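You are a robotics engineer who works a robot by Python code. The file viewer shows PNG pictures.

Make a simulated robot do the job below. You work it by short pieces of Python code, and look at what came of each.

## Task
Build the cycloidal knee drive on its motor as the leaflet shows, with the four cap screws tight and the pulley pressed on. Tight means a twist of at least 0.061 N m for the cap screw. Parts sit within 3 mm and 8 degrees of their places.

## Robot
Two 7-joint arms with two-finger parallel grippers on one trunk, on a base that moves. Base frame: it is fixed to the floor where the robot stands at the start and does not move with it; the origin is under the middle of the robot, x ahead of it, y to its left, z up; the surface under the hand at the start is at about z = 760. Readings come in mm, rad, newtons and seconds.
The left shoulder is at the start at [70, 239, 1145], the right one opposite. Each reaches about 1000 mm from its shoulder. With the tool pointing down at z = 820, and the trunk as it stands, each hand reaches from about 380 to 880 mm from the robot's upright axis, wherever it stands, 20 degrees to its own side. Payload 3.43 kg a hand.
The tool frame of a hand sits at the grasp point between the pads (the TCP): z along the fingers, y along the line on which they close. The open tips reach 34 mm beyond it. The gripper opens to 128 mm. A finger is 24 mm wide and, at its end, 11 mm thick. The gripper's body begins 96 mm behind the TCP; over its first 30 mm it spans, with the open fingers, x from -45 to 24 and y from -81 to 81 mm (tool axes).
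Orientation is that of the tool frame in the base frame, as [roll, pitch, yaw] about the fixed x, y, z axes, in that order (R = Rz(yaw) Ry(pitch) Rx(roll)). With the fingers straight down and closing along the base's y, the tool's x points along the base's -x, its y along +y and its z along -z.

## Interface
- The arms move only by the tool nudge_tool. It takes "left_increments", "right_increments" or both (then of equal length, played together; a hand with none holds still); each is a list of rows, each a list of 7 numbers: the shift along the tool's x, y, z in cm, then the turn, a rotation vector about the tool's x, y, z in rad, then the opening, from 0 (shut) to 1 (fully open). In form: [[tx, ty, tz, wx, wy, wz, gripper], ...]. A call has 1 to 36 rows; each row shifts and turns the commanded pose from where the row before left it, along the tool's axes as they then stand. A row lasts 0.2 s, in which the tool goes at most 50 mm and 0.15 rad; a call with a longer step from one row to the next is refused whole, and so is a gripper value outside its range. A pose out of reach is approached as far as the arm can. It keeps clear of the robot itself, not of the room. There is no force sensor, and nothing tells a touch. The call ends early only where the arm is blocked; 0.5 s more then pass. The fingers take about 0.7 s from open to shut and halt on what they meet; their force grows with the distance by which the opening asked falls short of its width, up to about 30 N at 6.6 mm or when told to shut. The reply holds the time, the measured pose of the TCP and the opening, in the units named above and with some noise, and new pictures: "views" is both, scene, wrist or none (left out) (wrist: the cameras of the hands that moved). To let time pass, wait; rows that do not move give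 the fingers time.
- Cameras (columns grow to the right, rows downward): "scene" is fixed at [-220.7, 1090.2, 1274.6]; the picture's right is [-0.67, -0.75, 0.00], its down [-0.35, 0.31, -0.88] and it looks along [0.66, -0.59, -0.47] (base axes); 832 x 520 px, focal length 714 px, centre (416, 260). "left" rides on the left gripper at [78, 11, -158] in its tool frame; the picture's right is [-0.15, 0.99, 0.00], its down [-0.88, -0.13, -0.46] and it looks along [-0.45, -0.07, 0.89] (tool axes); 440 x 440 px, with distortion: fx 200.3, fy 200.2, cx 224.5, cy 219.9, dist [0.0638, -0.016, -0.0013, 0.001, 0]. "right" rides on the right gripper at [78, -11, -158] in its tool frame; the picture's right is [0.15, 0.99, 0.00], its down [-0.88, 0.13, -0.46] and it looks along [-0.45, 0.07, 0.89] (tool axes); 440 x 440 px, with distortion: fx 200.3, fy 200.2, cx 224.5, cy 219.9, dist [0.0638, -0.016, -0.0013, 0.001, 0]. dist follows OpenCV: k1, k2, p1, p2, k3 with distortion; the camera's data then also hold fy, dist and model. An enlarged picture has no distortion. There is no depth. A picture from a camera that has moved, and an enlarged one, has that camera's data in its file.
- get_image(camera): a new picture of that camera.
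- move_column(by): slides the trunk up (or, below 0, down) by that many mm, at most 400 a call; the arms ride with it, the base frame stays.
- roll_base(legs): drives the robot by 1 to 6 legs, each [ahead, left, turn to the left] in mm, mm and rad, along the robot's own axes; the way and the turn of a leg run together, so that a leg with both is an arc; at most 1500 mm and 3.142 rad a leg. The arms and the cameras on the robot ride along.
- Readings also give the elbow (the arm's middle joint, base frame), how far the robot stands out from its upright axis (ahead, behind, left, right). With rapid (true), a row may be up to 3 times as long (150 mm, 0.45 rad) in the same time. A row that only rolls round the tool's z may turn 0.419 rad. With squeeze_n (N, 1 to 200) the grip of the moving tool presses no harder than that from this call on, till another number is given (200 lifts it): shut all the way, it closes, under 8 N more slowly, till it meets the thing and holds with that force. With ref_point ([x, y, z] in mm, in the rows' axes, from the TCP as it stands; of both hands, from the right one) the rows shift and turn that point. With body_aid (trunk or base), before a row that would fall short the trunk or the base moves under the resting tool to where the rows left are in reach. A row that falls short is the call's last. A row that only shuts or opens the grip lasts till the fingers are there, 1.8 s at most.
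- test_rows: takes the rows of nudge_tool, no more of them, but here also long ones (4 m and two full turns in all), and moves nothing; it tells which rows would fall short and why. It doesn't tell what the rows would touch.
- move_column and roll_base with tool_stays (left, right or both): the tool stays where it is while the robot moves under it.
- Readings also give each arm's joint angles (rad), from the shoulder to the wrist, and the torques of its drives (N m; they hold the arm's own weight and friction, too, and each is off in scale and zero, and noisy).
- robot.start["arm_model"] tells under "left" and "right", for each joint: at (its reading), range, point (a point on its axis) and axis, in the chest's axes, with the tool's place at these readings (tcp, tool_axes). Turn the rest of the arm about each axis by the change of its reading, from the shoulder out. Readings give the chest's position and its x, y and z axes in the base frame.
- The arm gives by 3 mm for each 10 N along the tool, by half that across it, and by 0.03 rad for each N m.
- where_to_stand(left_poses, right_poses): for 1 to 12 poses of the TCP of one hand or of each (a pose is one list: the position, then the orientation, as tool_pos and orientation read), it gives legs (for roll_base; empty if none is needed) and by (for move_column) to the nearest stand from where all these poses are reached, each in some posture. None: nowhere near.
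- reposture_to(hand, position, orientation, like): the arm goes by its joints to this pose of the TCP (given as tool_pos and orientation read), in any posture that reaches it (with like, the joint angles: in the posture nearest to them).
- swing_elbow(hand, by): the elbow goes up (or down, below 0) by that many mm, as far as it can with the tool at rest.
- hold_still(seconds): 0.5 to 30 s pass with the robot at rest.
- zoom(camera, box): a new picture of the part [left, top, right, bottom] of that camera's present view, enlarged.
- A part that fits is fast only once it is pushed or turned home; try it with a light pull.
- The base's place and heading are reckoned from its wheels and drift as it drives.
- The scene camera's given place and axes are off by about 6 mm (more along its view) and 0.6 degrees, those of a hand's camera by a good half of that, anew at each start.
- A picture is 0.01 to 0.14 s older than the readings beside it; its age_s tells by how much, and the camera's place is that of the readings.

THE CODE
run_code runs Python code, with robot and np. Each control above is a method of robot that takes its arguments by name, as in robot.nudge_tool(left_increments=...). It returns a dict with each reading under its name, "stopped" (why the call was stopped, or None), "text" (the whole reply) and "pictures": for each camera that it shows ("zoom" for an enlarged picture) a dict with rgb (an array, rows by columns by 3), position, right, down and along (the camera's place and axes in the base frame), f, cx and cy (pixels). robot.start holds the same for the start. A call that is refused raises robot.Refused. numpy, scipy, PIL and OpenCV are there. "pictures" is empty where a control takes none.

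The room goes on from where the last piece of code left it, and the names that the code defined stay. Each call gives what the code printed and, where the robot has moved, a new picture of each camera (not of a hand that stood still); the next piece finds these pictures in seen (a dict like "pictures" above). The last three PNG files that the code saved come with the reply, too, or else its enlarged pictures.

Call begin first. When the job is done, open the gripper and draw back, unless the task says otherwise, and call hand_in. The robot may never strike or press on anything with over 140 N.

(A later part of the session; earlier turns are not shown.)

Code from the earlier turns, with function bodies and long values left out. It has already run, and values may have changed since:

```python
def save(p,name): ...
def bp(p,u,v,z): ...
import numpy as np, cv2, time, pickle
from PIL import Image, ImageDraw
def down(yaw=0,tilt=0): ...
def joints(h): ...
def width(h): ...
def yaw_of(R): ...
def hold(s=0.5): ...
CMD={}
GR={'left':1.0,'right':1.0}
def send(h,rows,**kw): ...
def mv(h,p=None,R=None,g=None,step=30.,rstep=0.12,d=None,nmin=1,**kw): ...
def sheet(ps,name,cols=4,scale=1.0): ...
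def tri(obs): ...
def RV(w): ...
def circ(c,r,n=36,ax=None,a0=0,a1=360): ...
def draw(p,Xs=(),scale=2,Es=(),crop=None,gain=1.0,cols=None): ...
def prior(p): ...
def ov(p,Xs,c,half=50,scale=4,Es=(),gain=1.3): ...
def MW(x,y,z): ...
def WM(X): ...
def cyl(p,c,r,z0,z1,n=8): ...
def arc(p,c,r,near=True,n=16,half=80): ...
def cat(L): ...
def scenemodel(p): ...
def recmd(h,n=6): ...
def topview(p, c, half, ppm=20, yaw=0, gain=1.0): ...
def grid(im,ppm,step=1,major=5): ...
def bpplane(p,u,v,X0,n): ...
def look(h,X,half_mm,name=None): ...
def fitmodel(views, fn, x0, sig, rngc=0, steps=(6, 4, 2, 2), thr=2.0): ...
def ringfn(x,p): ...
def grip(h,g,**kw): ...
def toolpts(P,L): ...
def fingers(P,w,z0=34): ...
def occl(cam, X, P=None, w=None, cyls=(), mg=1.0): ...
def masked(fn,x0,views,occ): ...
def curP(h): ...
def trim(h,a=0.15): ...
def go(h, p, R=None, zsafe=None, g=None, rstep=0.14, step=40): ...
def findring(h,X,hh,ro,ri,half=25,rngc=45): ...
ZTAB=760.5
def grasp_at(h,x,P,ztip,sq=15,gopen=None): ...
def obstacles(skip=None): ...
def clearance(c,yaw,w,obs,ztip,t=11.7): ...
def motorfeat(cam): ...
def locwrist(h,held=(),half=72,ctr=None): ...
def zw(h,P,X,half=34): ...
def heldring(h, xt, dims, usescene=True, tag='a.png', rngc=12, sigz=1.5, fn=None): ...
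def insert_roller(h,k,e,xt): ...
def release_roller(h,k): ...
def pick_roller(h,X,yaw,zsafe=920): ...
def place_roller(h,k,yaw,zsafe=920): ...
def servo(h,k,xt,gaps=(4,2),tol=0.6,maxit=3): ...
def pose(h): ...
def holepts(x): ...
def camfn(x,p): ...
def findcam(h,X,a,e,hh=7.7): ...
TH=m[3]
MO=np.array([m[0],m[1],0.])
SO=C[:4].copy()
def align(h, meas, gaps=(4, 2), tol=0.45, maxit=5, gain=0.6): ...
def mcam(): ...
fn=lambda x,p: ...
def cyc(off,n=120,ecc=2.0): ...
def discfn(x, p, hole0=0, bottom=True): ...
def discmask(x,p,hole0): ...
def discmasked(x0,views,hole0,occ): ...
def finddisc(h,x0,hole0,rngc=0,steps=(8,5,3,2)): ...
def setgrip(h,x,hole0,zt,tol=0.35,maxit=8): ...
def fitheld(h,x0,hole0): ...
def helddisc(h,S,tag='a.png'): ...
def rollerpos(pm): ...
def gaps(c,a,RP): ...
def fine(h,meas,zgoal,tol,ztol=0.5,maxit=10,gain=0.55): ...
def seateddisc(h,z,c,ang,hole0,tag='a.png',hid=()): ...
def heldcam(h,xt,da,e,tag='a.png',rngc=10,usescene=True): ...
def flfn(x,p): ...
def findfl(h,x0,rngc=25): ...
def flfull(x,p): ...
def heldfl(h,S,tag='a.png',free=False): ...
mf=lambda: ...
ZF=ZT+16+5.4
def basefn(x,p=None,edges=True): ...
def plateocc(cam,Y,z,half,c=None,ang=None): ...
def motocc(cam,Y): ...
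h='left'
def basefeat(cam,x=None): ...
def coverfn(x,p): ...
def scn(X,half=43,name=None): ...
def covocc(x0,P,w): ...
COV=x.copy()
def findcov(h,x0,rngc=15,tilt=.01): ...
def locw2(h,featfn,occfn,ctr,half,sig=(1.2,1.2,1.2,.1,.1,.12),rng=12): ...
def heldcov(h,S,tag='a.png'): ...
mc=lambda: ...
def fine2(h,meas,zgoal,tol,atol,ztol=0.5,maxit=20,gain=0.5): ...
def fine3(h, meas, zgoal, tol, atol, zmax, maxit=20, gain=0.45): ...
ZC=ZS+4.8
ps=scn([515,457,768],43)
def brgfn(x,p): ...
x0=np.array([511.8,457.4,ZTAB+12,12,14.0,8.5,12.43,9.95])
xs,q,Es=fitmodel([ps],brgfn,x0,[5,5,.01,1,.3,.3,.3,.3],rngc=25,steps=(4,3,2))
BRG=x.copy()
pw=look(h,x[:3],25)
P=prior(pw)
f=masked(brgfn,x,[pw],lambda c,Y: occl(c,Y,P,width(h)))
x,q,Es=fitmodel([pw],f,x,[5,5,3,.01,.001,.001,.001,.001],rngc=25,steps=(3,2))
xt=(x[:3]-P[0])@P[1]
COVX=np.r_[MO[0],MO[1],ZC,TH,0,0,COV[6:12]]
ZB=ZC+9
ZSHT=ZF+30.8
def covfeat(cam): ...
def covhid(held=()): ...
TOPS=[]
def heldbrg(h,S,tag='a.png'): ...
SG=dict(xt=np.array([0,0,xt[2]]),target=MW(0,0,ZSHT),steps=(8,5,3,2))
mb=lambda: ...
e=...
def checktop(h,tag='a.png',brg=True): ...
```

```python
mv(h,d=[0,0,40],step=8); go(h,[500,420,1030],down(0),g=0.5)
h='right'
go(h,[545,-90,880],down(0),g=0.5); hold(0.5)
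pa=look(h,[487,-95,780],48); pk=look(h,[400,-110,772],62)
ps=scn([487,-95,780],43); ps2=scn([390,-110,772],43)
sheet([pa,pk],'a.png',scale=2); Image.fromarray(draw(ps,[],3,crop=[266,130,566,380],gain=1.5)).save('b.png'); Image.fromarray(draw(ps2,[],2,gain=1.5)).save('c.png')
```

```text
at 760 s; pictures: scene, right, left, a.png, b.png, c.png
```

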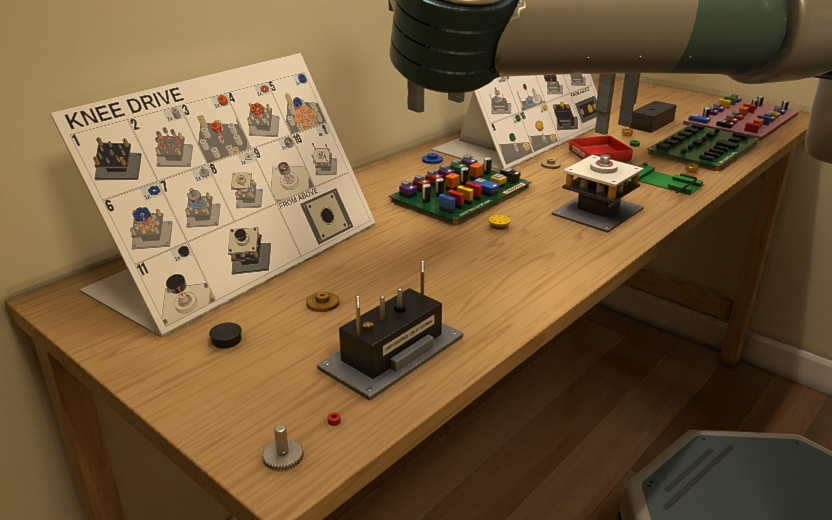

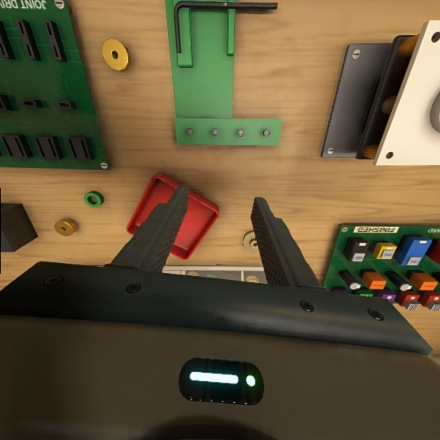

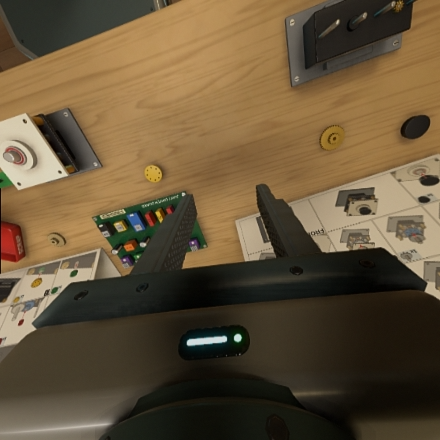

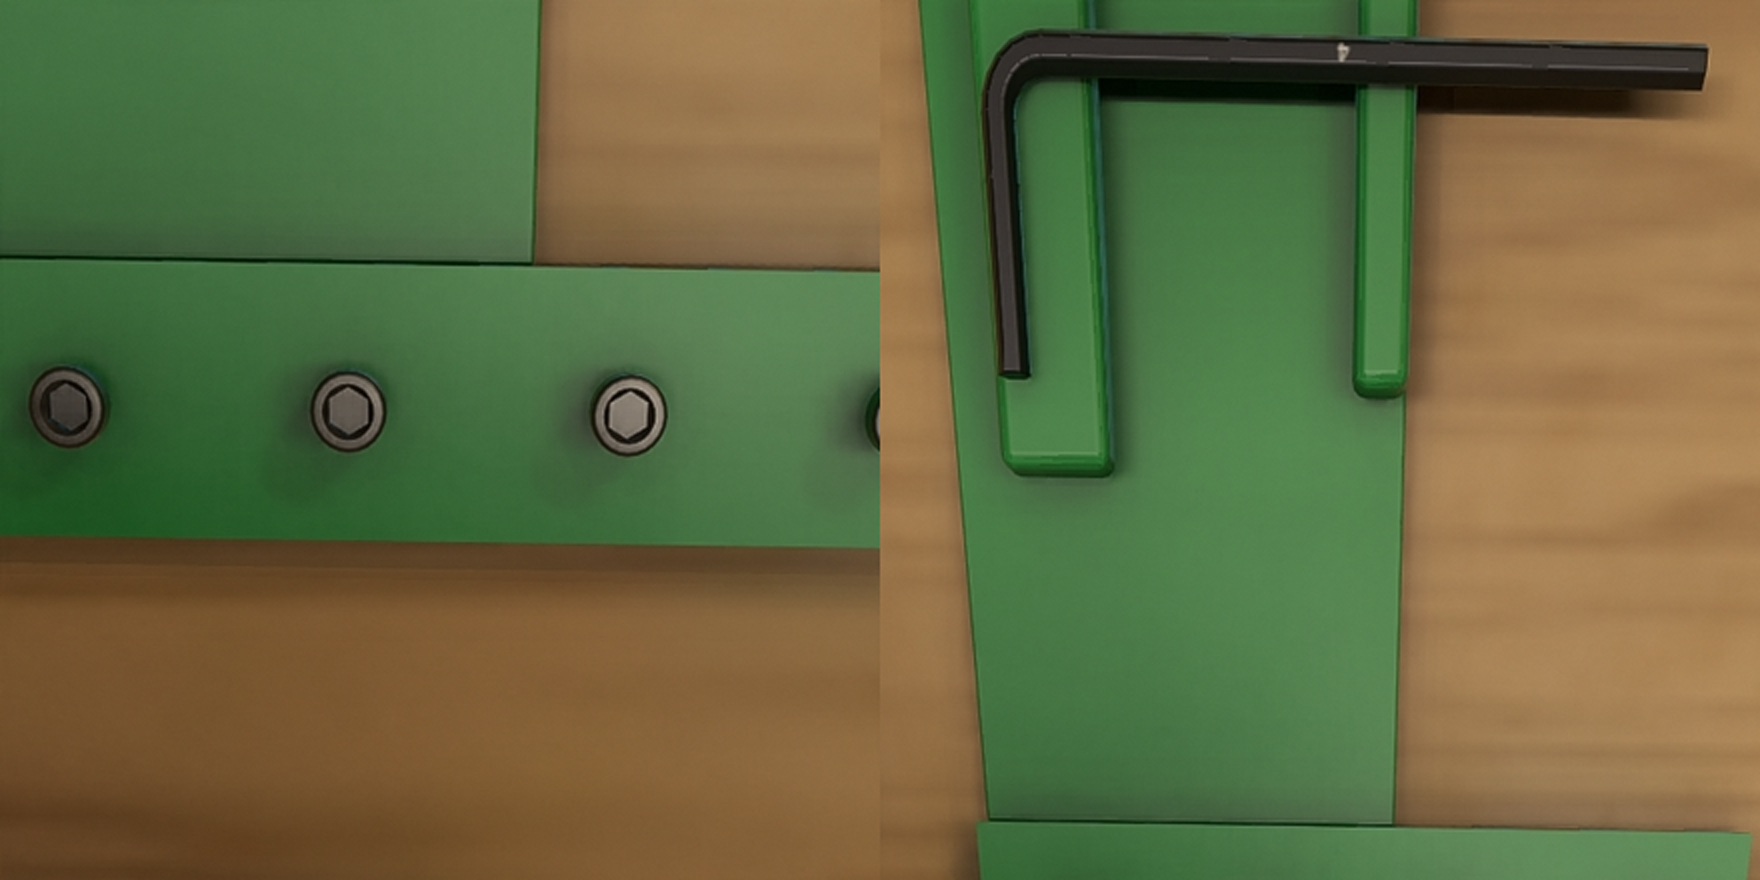

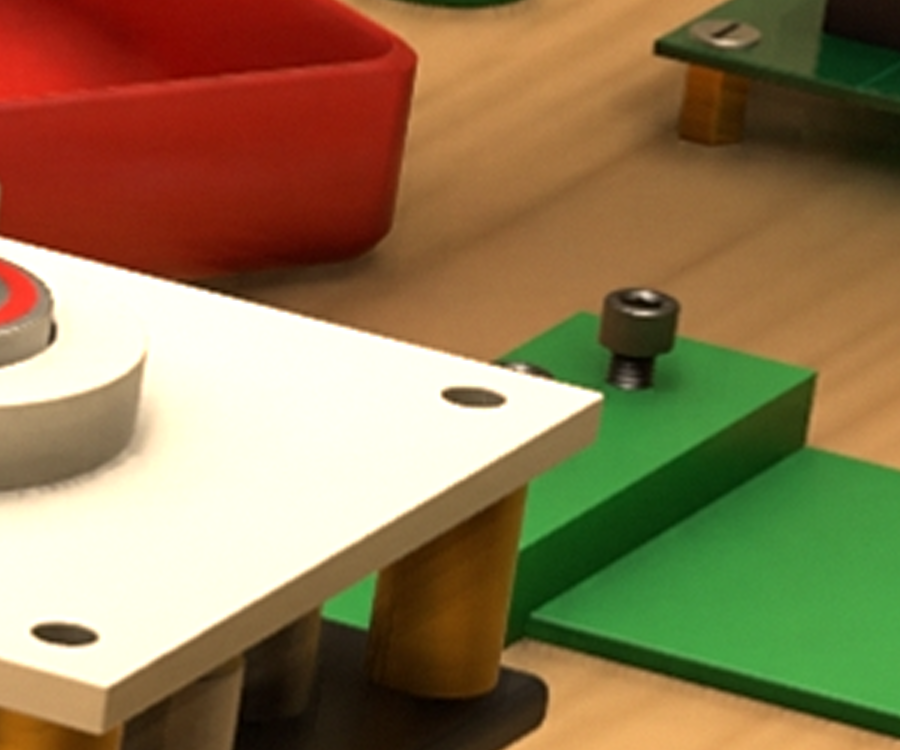

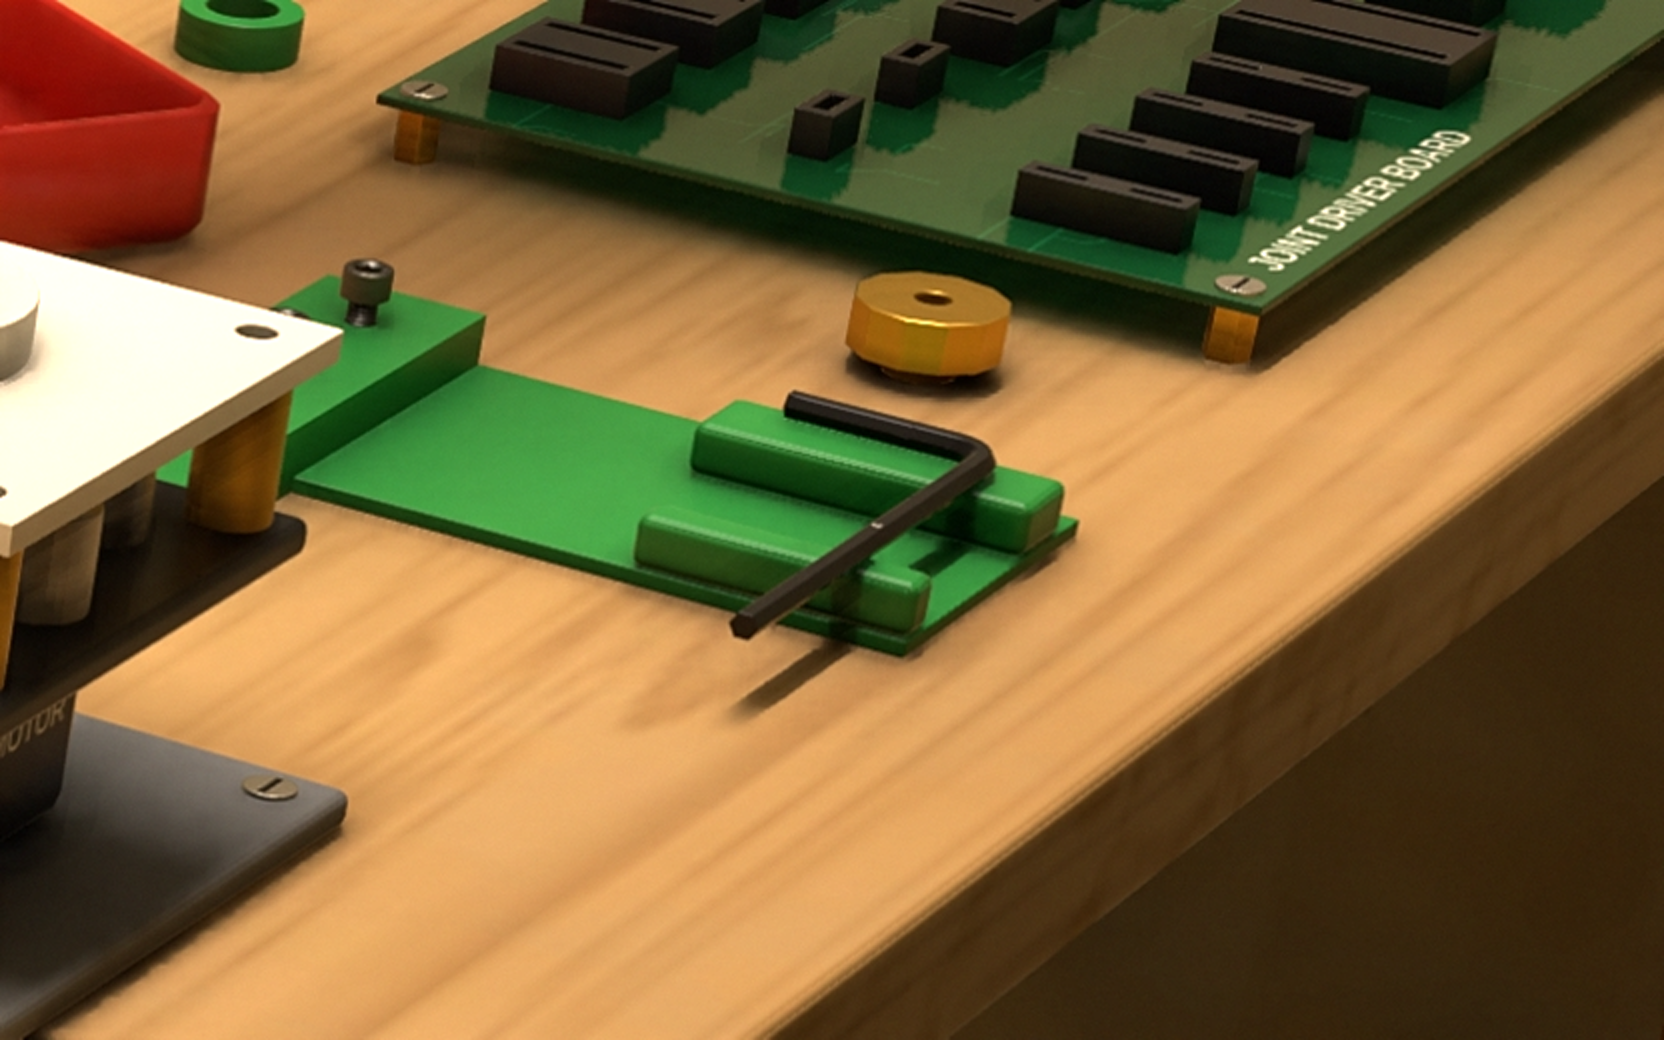

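```python
X4=tri([(pa,67/2,407/2),(ps,266+641/3,130+299/3)]); print(X4)
ZHD=X4[0][2]
SCR=[bp(pa,u/2,v/2,ZHD) for u,v in ((67,407),(348,412),(629,416))]; SCR.append(2*SCR[2]-SCR[1]); print(SCR)
def headfn(x,p):
    c=x[:3]; return cat([circ(c,x[3],28),circ(c,x[4],18)])
def findhead(h,X,rngc=30,ro=3.8,ri=2.75):
    hold(0.5); p=look(h,X,15); P=prior(p); x0=np.r_[X[:3],ro,ri]
    x,q,Es=fitmodel([p],headfn,x0,[5,5,.01,.2,.2],rngc=rngc,steps=(3,2))
    return x,q,P,ov(p,[headfn(x,p)[0]],x[:3],55,6,gain=1.8)
go(h,[SCR[0][0],SCR[0][1],ZHD+34+8],down(-82.7),g=20/128)
x,q,P,im=findhead(h,SCR[0]); print(x,q,P[0])
mv(h,d=[x[0]-P[0][0],x[1]-P[0][1],0],g=16/128); mv(h,d=[0,0,ZHD-4.8+34-P[0][2]],step=4)
x,q,P,im2=findhead(h,x); print(x,q,P[0],(x[:3]-P[0])@P[1])
ps=scn(x[:3],43); sheet([im,im2,ov(ps,[],x[:3],82,4,gain=1.8)],'a.png')
```

```text
(array([ 488.079, -133.735,  780.307]), [0.17, 0.17])
[array([ 487.934, -133.82 ,  780.307]), array([ 484.132, -104.04 ,  780.307]), array([480.226, -74.219, 780.307]), array([476.319, -44.397, 780.307])]
[ 486.997 -132.943  780.307    3.657    2.804] (46, 0.23, 1.0) [ 488.117 -133.91   821.503]
Traceback (most recent call last):
  File "code97", line 14, in <module>
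    x,q,P,im2=findhead(h,x); print(x,q,P[0],(x[:3]-P[0])@P[1])
              ~~~~~~~~^^^^^
  File "code97", line 8, in findhead
    hold(0.5); p=look(h,X,15); P=prior(p); x0=np.r_[X[:3],ro,ri]
                 ~~~~^^^^^^^^
  File "code26", line 15, in look
    q=grab(h,X,half_mm); q=recam(q,prior(q),HE[h])
  File "code15", line 5, in grab
    c=campred(h); D=(np.array(X)-c['position'])@c['along']
                     ~~~~~~~~~~~^~~~~~~~~~~~~~
ValueError: operands could not be broadcast together with shapes (5,) (3,)
at 766 s; pictures: scene, right, 1718_zoom.png
```

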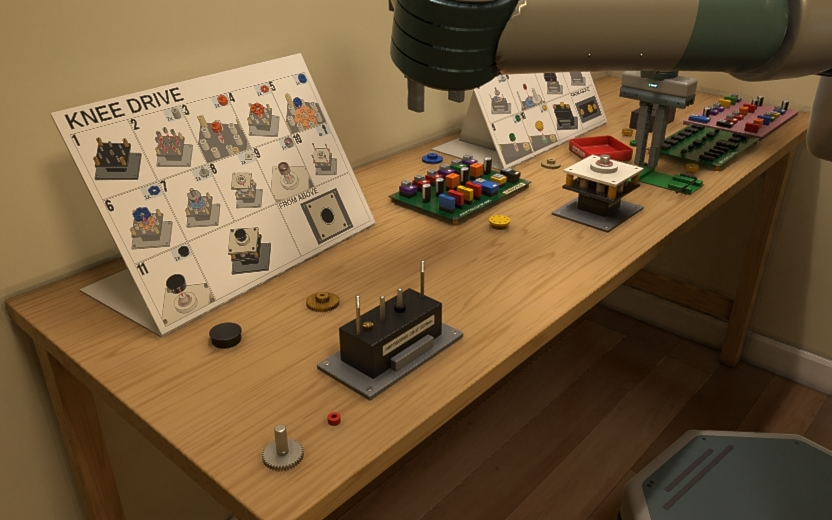

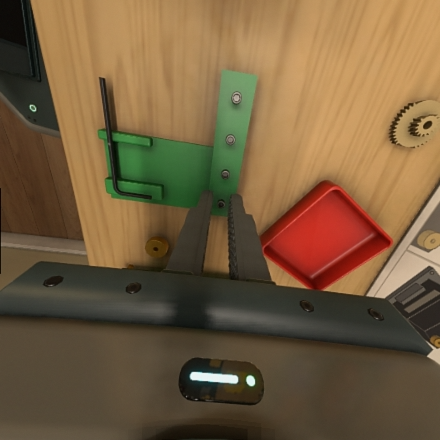

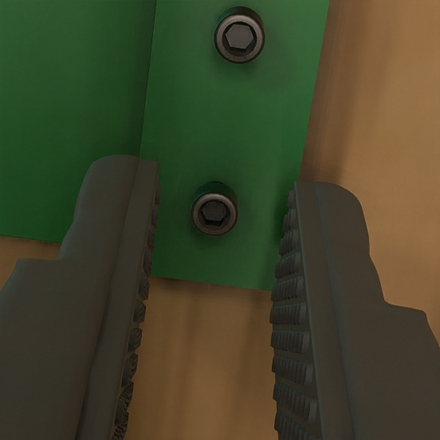

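```python
def findhead(h,X,rngc=30,ro=3.7,ri=2.8):
    X=np.array(X[:3]); hold(0.5); p=look(h,X,15); P=prior(p); x0=np.r_[X[:3],ro,ri]
    x,q,Es=fitmodel([p],headfn,x0,[5,5,.01,.2,.2],rngc=rngc,steps=(3,2))
    return x,q,P,ov(p,[headfn(x,p)[0]],x[:3],55,6,gain=1.8)
x,q,P,im2=findhead(h,x); print(x,q,P[0],(x[:3]-P[0])@P[1])
ps=scn(x[:3],43); sheet([im2,ov(ps,[fingers(P,width(h))],x[:3],82,4,gain=1.8)],'a.png')
```

```text
[ 487.053 -133.025  780.307    3.646    2.795] (46, 0.23, 1.0) [ 486.757 -132.827  810.455] [-0.16   0.323 30.148]
at 767 s; pictures: scene, a.png
```

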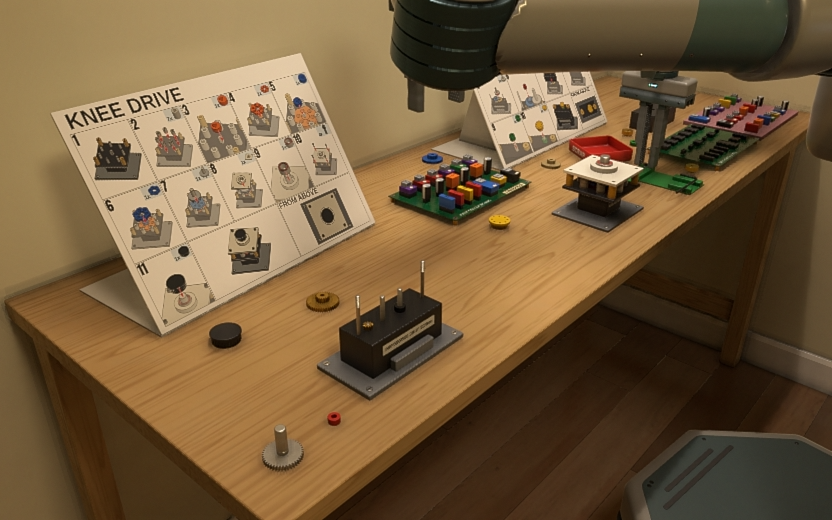

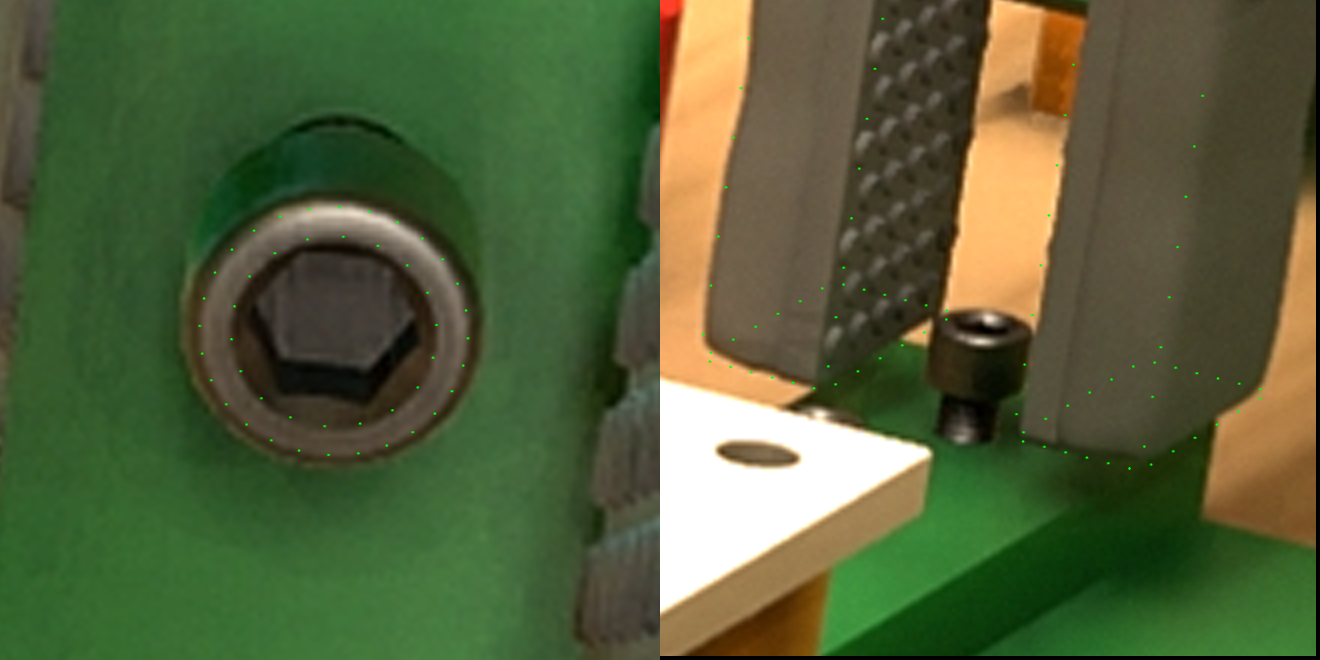

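```python
mv(h,d=[0.2,-0.1,-1.3]); grip(h,0.0,squeeze_n=25); hold(0.5); print(width(h))
x,q,P,im2=findhead(h,x,10); print((x[:3]-P[0])@P[1],q)
mv(h,d=[0,0,20],step=2.5); mv(h,d=[0,0,60],step=15)
go(h,[SO[2][0],SO[2][1],ZC+34+35],down(-57),zsafe=910); hold(0.5)
c=CMD[h][0]-[0,0,38]; a=ov(scn(c),[],c,70,6,gain=1.8)
mv(h,R=down(33),rstep=0.14); hold(0.5); b=ov(scn(c),[],c,70,6,gain=1.8)
sheet([a,b],'a.png')
```

```text
7.5
[-0.494 -0.155 28.549] (44, 0.34, 0.91)
at 778 s; pictures: scene, right, a.png
```

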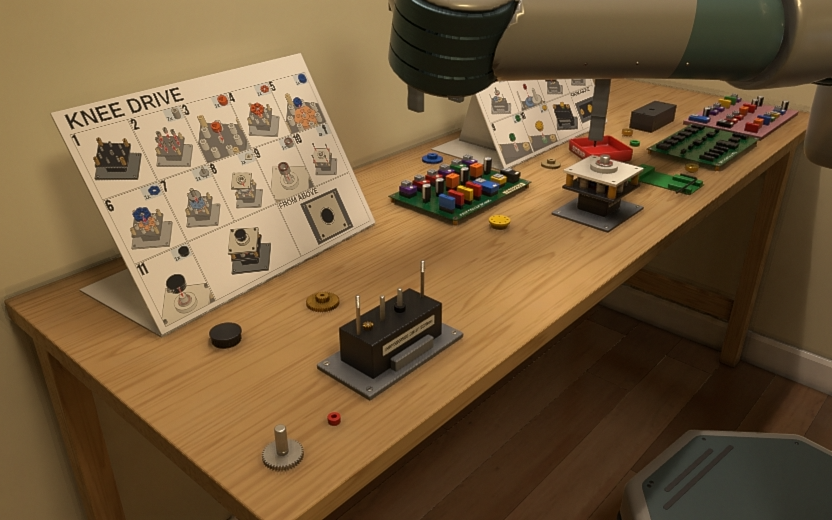

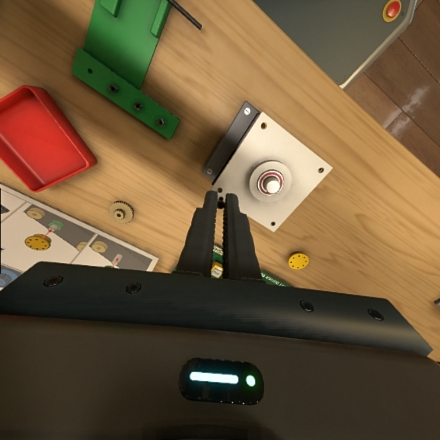

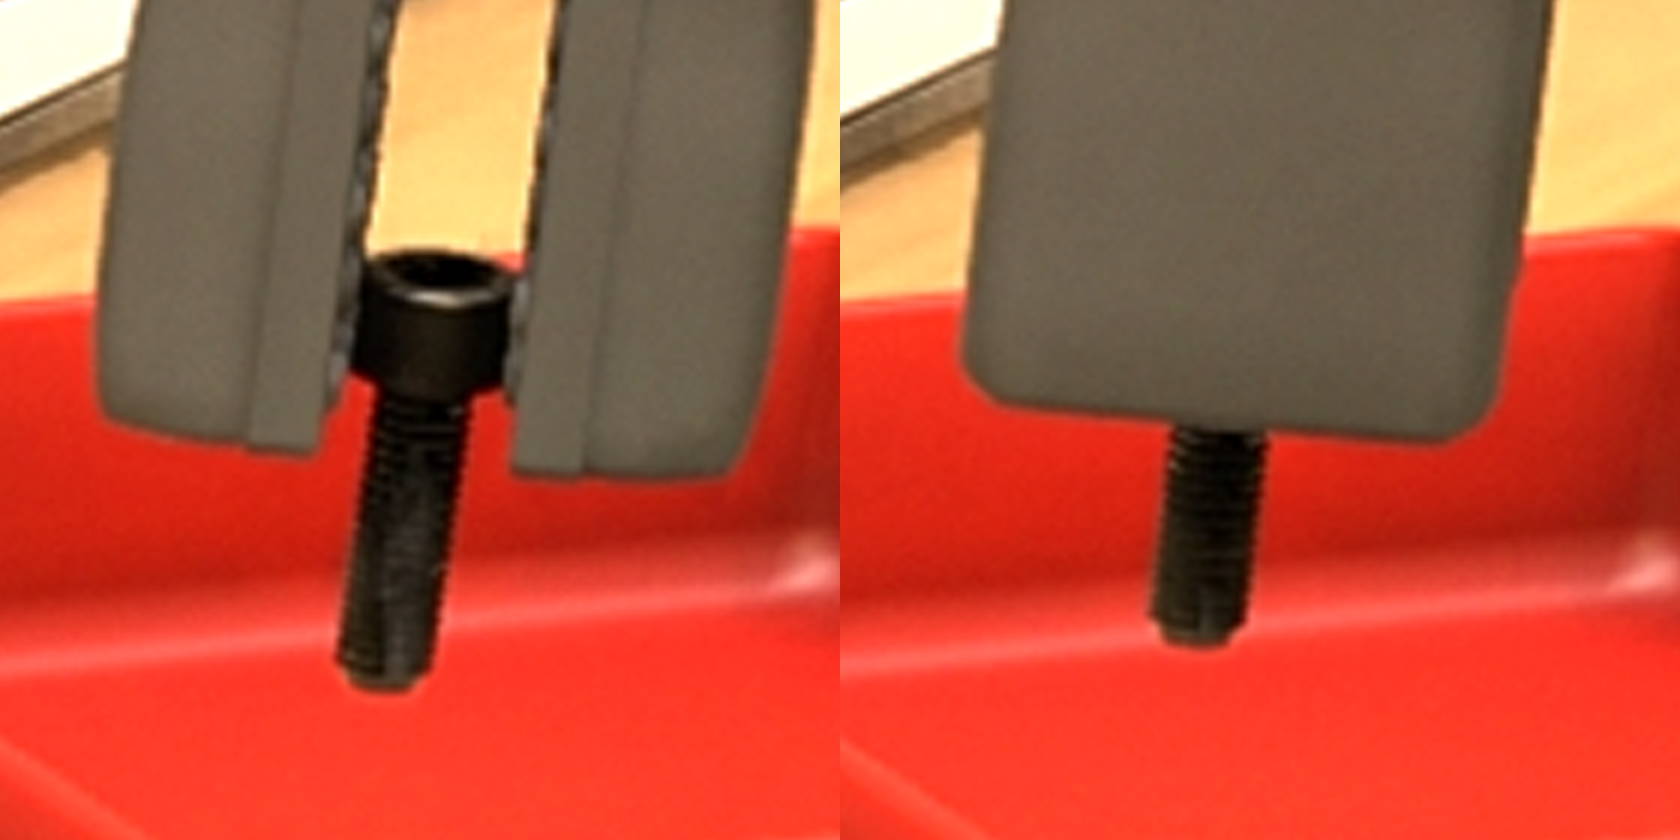

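```python
def scrfn(x,p):
    c=np.array(x[:3]); sc=p.get('kind','')=='scene'
    if sc:
        L=[cyl(p,c,4.25,c[2]-4.6,c[2]-.7,5),arc(p,c,3.9,False,10,60),arc(p,c-[0,0,5],4.1,True,10,75),cyl(p,c,2.42,c[2]-20,c[2]-7,14),arc(p,c-[0,0,21],1.9,True,6,50)]
    else:
        L=[circ(c,3.65,24),circ(c,2.8,18),arc(p,c-[0,0,0.5],4.25,False,12,70),arc(p,c-[0,0,4.8],4.25,True,12,65)]
    X,T=cat(L); R=RV(np.radians([x[3],x[4],0])); return (X-c)@R.T+c,T@R.T
def heldscr(h,S,tag='a.png',usescene=True):
    hold(0.5); P0=curP(h); c=P0[0]+P0[1]@S['xt']
    P,pm,q,d=locw2(h,covfeat,covhid([(c,6,c[2]-22,c[2]+1),(MO,14.5,ZC,ZC+12.5)]),[MO[0],MO[1],ZC],72)
    c=P[0]+P[1]@S['xt']; w=width(h); views=[zw(h,P,c),scn(c-[0,0,12])]
    ax=P[1]@S['ax']; x0=np.r_[c,np.degrees(ax[1]),-np.degrees(ax[0])]
    f=masked(scrfn,x0,views,lambda cam,Y: occl(cam,Y,P,w+1.2,[(MO,8.3,ZC,ZSHT),(MO,22.8,ZC,ZB),(MO,14,ZC,ZC+12.3)]+TOPS,mg=0.3)|(Y[:,2]<ZC+0.7))
    x,q2,Es=fitmodel(views,f,x0,[3,3,1.5,.7,.7],rngc=0,steps=S.pop('steps',(4,3,2)))
    sheet([draw(pm,[pm['X']],1,gain=1.2),ov(views[0],[f(x,views[0])[0]],x[:3],55,4,gain=1.8),ov(views[1],[f(x,views[1])[0]],x[:3]-[0,0,12],73,3,gain=1.5)],tag)
    ax=RV(np.radians([x[3],x[4],0]))@[0,0,-1.]
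    S.update(xt=(x[:3]-P[0])@P[1],x=x,q=(q,q2),P=P,d=d,axm=ax@P[1])
    return x[:3]+21*ax-S['target'],0.0
# lean seen from the side
ps=scn(c); P=curP(h); x0=np.r_[P[0]+P[1]@[-0.5,0,29],0,0]
f=masked(scrfn,x0,[ps],lambda cam,Y: occl(cam,Y,P,width(h)+1.2,mg=2))
x,q,Es=fitmodel([ps],f,x0,[2,2,2,3,3],rngc=15,steps=(4,3,2)); ax=RV(np.radians([x[3],x[4],0]))@[0,0,-1.]; print(x,q,np.degrees(ax@P[1])[:2])
mv(h,R=down(-57),rstep=0.14)
SS=dict(xt=np.array([-0.5,-0.1,28.8]),ax=np.array([0,0,1.]),target=np.array([SO[2][0],SO[2][1],ZC]),steps=(8,5,3,2))
ms=lambda: heldscr(h,SS)
e,ea=ms(); print(e,SS['xt'],SS['x'][3:],np.degrees(SS['axm'][:2]),SS['q'],SS['d'])
```

```text
[479.326  59.521 881.38   -0.461  -0.151] (19, 0.26, 0.63) [ 0.067 -0.486]
[ 0.531  0.67  19.304] [-0.443 -0.127 28.1  ] [ 0.111 -0.392] [-0.221  0.411] ((203, 0.16, 1.0), (104, 0.72, 0.59)) [ 0.022  0.632 -0.046  0.009  0.013 -0.061]
at 782 s; pictures: scene, right, a.png
```

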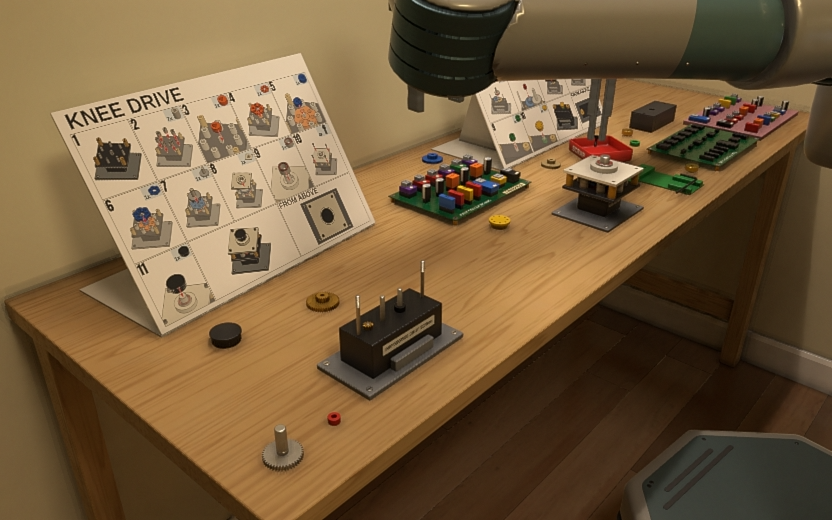

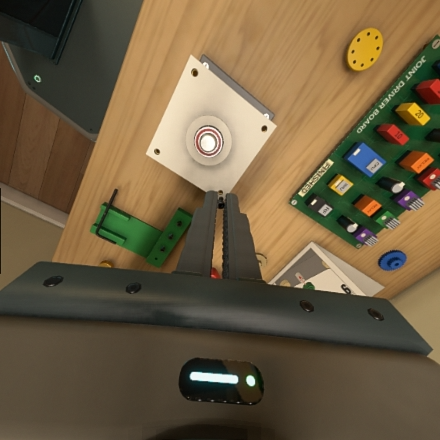

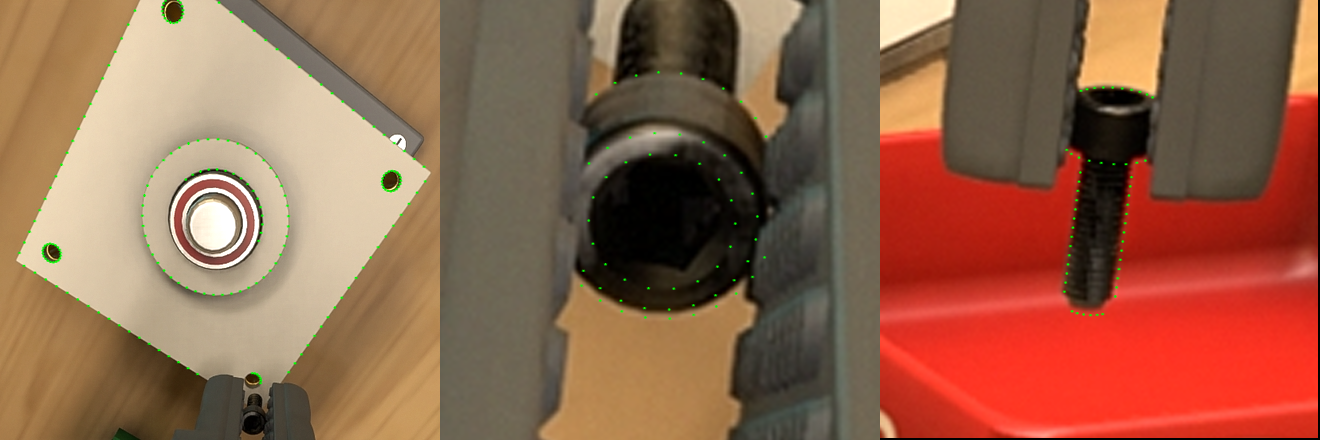

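```python
SL=20.6
def scrfn(x,p):
    c=np.array(x[:3]); sc=p.get('kind','')=='scene'
    if sc:
        L=[cyl(p,c,4.25,c[2]-4.4,c[2]-.7,5),arc(p,c,3.8,False,10,60),arc(p,c-[0,0,4.8],4.1,True,10,75),cyl(p,c,2.45,c[2]-SL+1.2,c[2]-7,14),arc(p,c-[0,0,SL],1.85,True,6,50)]
    else:
        L=[arc(p,c-[0,0,0.5],4.22,False,14,70),arc(p,c-[0,0,4.7],4.22,True,14,65),cyl(p,c,2.45,c[2]-SL+1.2,c[2]-13,8),arc(p,c-[0,0,SL-0.8],2.45,True,10,65)]
    X,T=cat(L); R=RV(np.radians([x[3],x[4],0])); return (X-c)@R.T+c,T@R.T
def heldscr(h,S,tag='a.png',usescene=True):
    hold(0.5); P0=curP(h); c=P0[0]+P0[1]@S['xt']
    P,pm,q,d=locw2(h,covfeat,covhid([(c,6,c[2]-22,c[2]+1),(MO,14.5,ZC,ZC+12.5)]),[MO[0],MO[1],ZC],72)
    c=P[0]+P[1]@S['xt']; w=width(h); views=[zw(h,P,c),scn(c-[0,0,12])]
    ax=P[1]@S['ax']; x0=np.r_[c,np.degrees(ax[1]),-np.degrees(ax[0])]
    f=masked(scrfn,x0,views,lambda cam,Y: occl(cam,Y,P,w+1.2,[(MO,8.3,ZC,ZSHT),(MO,22.8,ZC,ZB),(MO,14,ZC,ZC+12.3)]+TOPS,mg=0.3)|(Y[:,2]<ZC+0.7))
    x,q2,Es=fitmodel(views,f,x0,[3,3,1.5,.7,.7],rngc=0,steps=S.pop('steps',(4,3,2)))
    sheet([draw(pm,[pm['X']],1,gain=1.2),ov(views[0],[f(x,views[0])[0]],x[:3]-[0,0,8],55,4,gain=1.8),ov(views[1],[f(x,views[1])[0]],x[:3]-[0,0,12],73,3,gain=1.5)],tag)
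    ax=RV(np.radians([x[3],x[4],0]))@[0,0,-1.]
    S.update(xt=(x[:3]-P[0])@P[1],x=x,q=(q,q2),P=P,d=d,axm=ax@P[1])
    return x[:3]+SL*ax-S['target'],0.0
e,ea=align(h,ms,gaps=(6,2),tol=0.35,maxit=8,gain=0.45); print(SS['xt'],SS['x'][3:],np.degrees(SS['axm'][:2]),SS['q'])
```

```text
e [-0.153 -0.125  6.903] 0.0
e [-0.995  0.763  0.871] 0.0
e [ 0.372 -0.161  1.904] 0.0
e [ 0.368 -0.163  1.922] 0.0
e [ 0.336 -0.16   1.861] 0.0
e [-0.124  0.668  1.987] 0.0
e [-0.077  0.702  1.965] 0.0
e [-0.101  0.649  1.972] 0.0
e [ 0.274 -0.666  0.962] 0.0
e [ 0.287 -0.638  1.002] 0.0
[-0.312 -0.322 28.101] [ 0.93  -1.122] [0.121 1.473] ((192, 0.19, 1.0), (98, 0.53, 0.81))
at 792 s; pictures: scene, right, a.png
```

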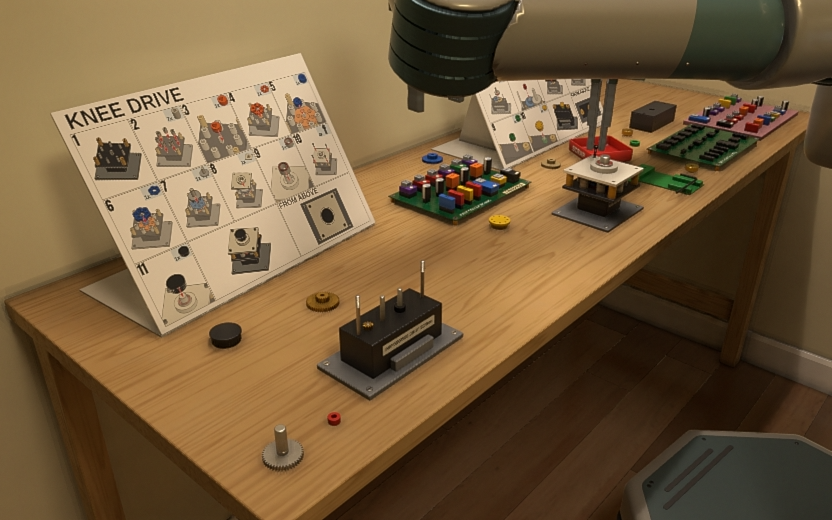

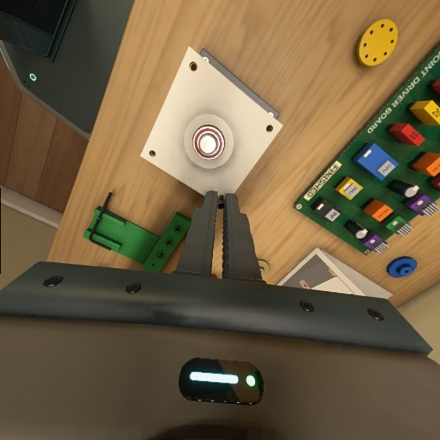

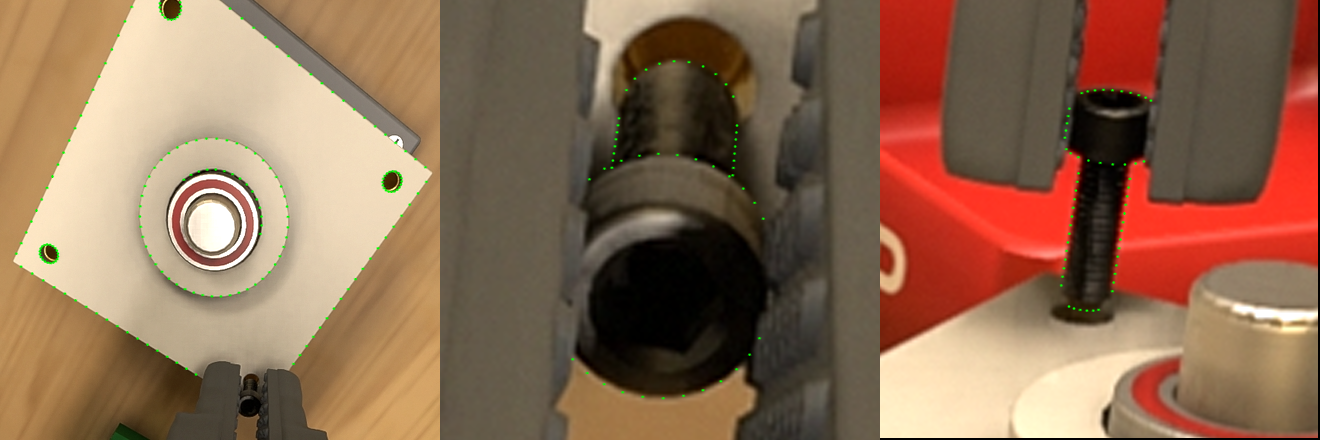

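```python
e,ea=fine3(h,ms,1.0,0.35,1,2.0,maxit=10)
for i in range(7):
    z0=e[2]; mv(h,d=[-e[0]*.4,-e[1]*.4,-2.5],step=1.25); e,ea=ms(); print('e',e,'cmd-P %.1f'%(CMD[h][0][2]-SS['P'][0][2]),SS['xt'],np.degrees(SS['axm'][:2]),SS['q'][1])
    if z0-e[2]<1.0: break
```

```text
e [ 0.611 -0.481  2.118] 0.0
e [0.136 0.337 1.167] 0.0
e [-0.232 -0.238  1.27 ] 0.0
e [-0.047 -0.168 -0.702] cmd-P -0.1 [-0.28  -0.297 27.983] [0.207 0.79 ] (85, 0.6, 0.66)
e [-0.284 -0.697 -3.778] cmd-P 0.5 [-0.287 -0.308 28.014] [0.35  0.569] (73, 0.46, 0.68)
e [ 0.261  0.553 -5.523] cmd-P -0.3 [-0.391 -0.197 28.049] [0.284 0.327] (64, 0.48, 0.58)
e [-0.309 -0.57  -7.575] cmd-P -0.7 [-0.354 -0.223 28.038] [0.268 0.03 ] (54, 0.54, 0.7)
e [  0.242  -0.281 -10.224] cmd-P -0.6 [-0.391 -0.204 28.021] [0.156 0.158] (51, 0.32, 0.8)
e [ -0.081  -0.117 -12.61 ] cmd-P -0.8 [-0.416 -0.257 28.08 ] [ 0.281 -0.008] (47, 0.33, 0.79)
e [ -0.064  -0.151 -12.616] cmd-P -3.2 [-0.402 -0.26  28.046] [ 0.276 -0.023] (46, 0.36, 0.78)
at 803 s; pictures: scene, right, a.png
```

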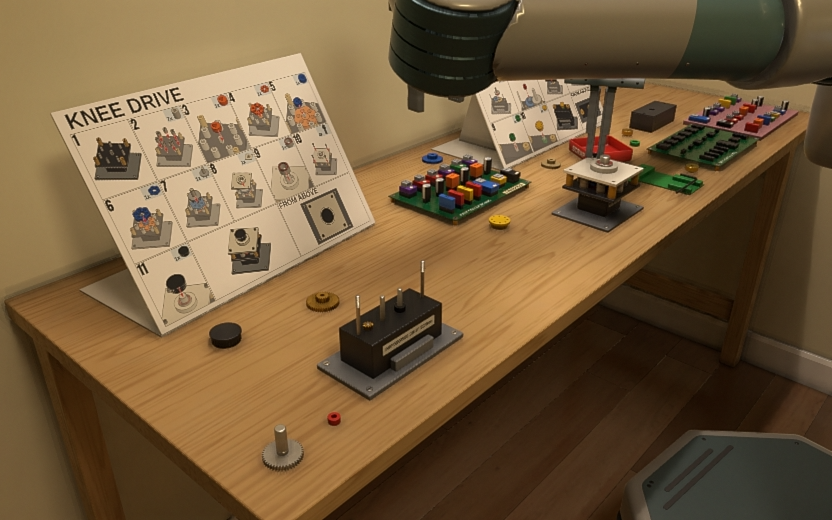

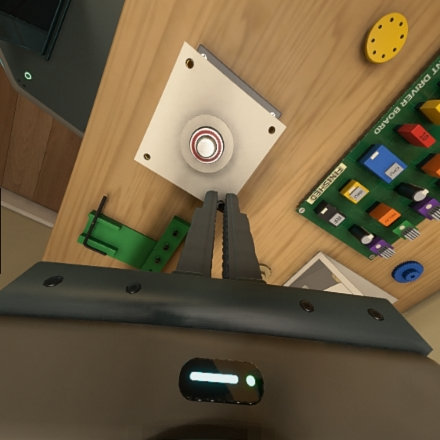

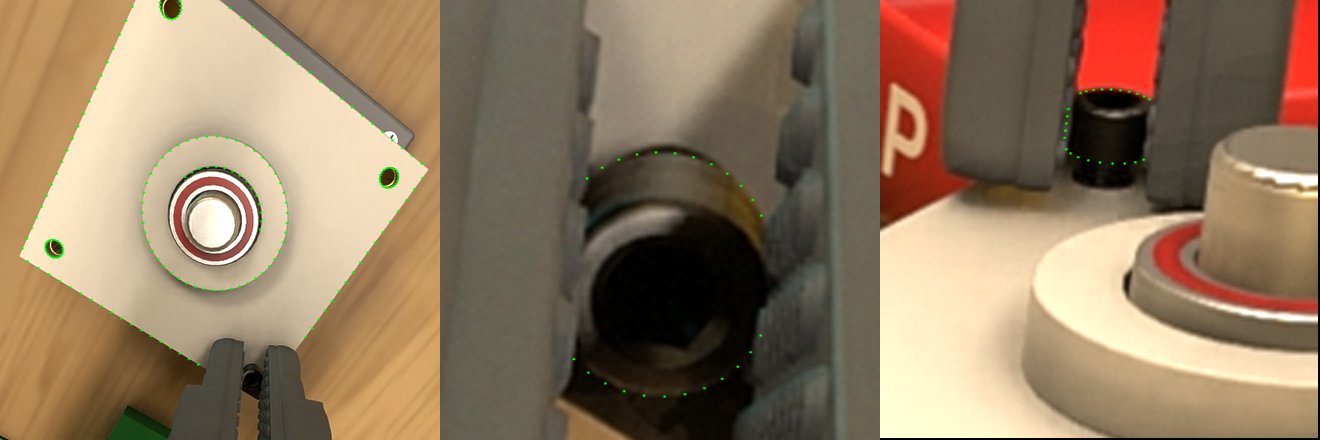

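```python
def locov(h,held=()):
    return locw2(h,covfeat,covhid([(MO,14.5,ZC,ZC+12.5)]+list(held)),[MO[0],MO[1],ZC],72)
def t7(h,n=6):
    return np.array([hold(0.5)[h+'_joint torques'][6] for i in range(n)])
def turn(h,deg,dz=0,xt=None,rstep=0.2,g=None):
    # clockwise seen from above, about the tool point xt
    n=int(np.ceil(abs(np.radians(deg))/rstep)); p,R=CMD[h]; rows=[]; g=GR[h] if g is None else g
    if xt is None and dz==0: rows=[[0,0,0,0,0,float(np.radians(deg)/n),g]]*n
    else:
        n=int(np.ceil(abs(np.radians(deg))/0.145)); v=np.array([0,0,0.]) if xt is None else np.array([xt[0],xt[1],0]); a=np.radians(deg)/n
        d=v-RV([0,0,a])@v+[0,0,-dz/n]; rows=[[float(d[0]/10),float(d[1]/10),float(d[2]/10),0,0,float(a),g]]*n
    return send(h,rows)
mv(h,d=[0,0,1.2]); P,pm,q,d=locov(h); print('z',P[0][2]-ZC,t7(h).mean(),joints(h)[6])
for i in range(4):
    turn(h,44,xt=SS['xt']); hold(0.5); P,pm,q,d=locov(h); t=t7(h); c=P[0]+P[1]@SS['xt']
    print('yaw %.0f'%yaw_of(P[1]),'head',c-SS['target'],'cmd-P',CMD[h][0]-P[0],'t7 %.3f +- %.3f'%(t.mean(),t.std()),'q7',joints(h)[6],q,width(h))
save(zw(h,P,c),'a.png')
```

```text
z 36.0275415391377 -0.5416666666666666 -0.412
yaw -101 head [-0.26  -0.166  7.775] cmd-P [-0.235 -1.252 -1.806] t7 -0.525 +- 0.044 q7 0.351 (212, 0.17, 0.99) 7.5
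yaw -145 head [-0.237  0.063  7.543] cmd-P [-0.244 -1.491 -1.575] t7 -0.512 +- 0.027 q7 1.126 (163, 0.17, 0.97) 7.5
yaw 171 head [-0.064  0.129  7.507] cmd-P [-0.458 -1.618 -1.539] t7 -0.525 +- 0.031 q7 1.899 (78, 0.15, 0.97) 7.5
yaw 127 head [0.125 0.245 7.687] cmd-P [-0.721 -1.717 -1.718] t7 -0.513 +- 0.031 q7 2.651 (64, 0.11, 0.98) 7.5
at 828 s; pictures: scene, right, a.png
```

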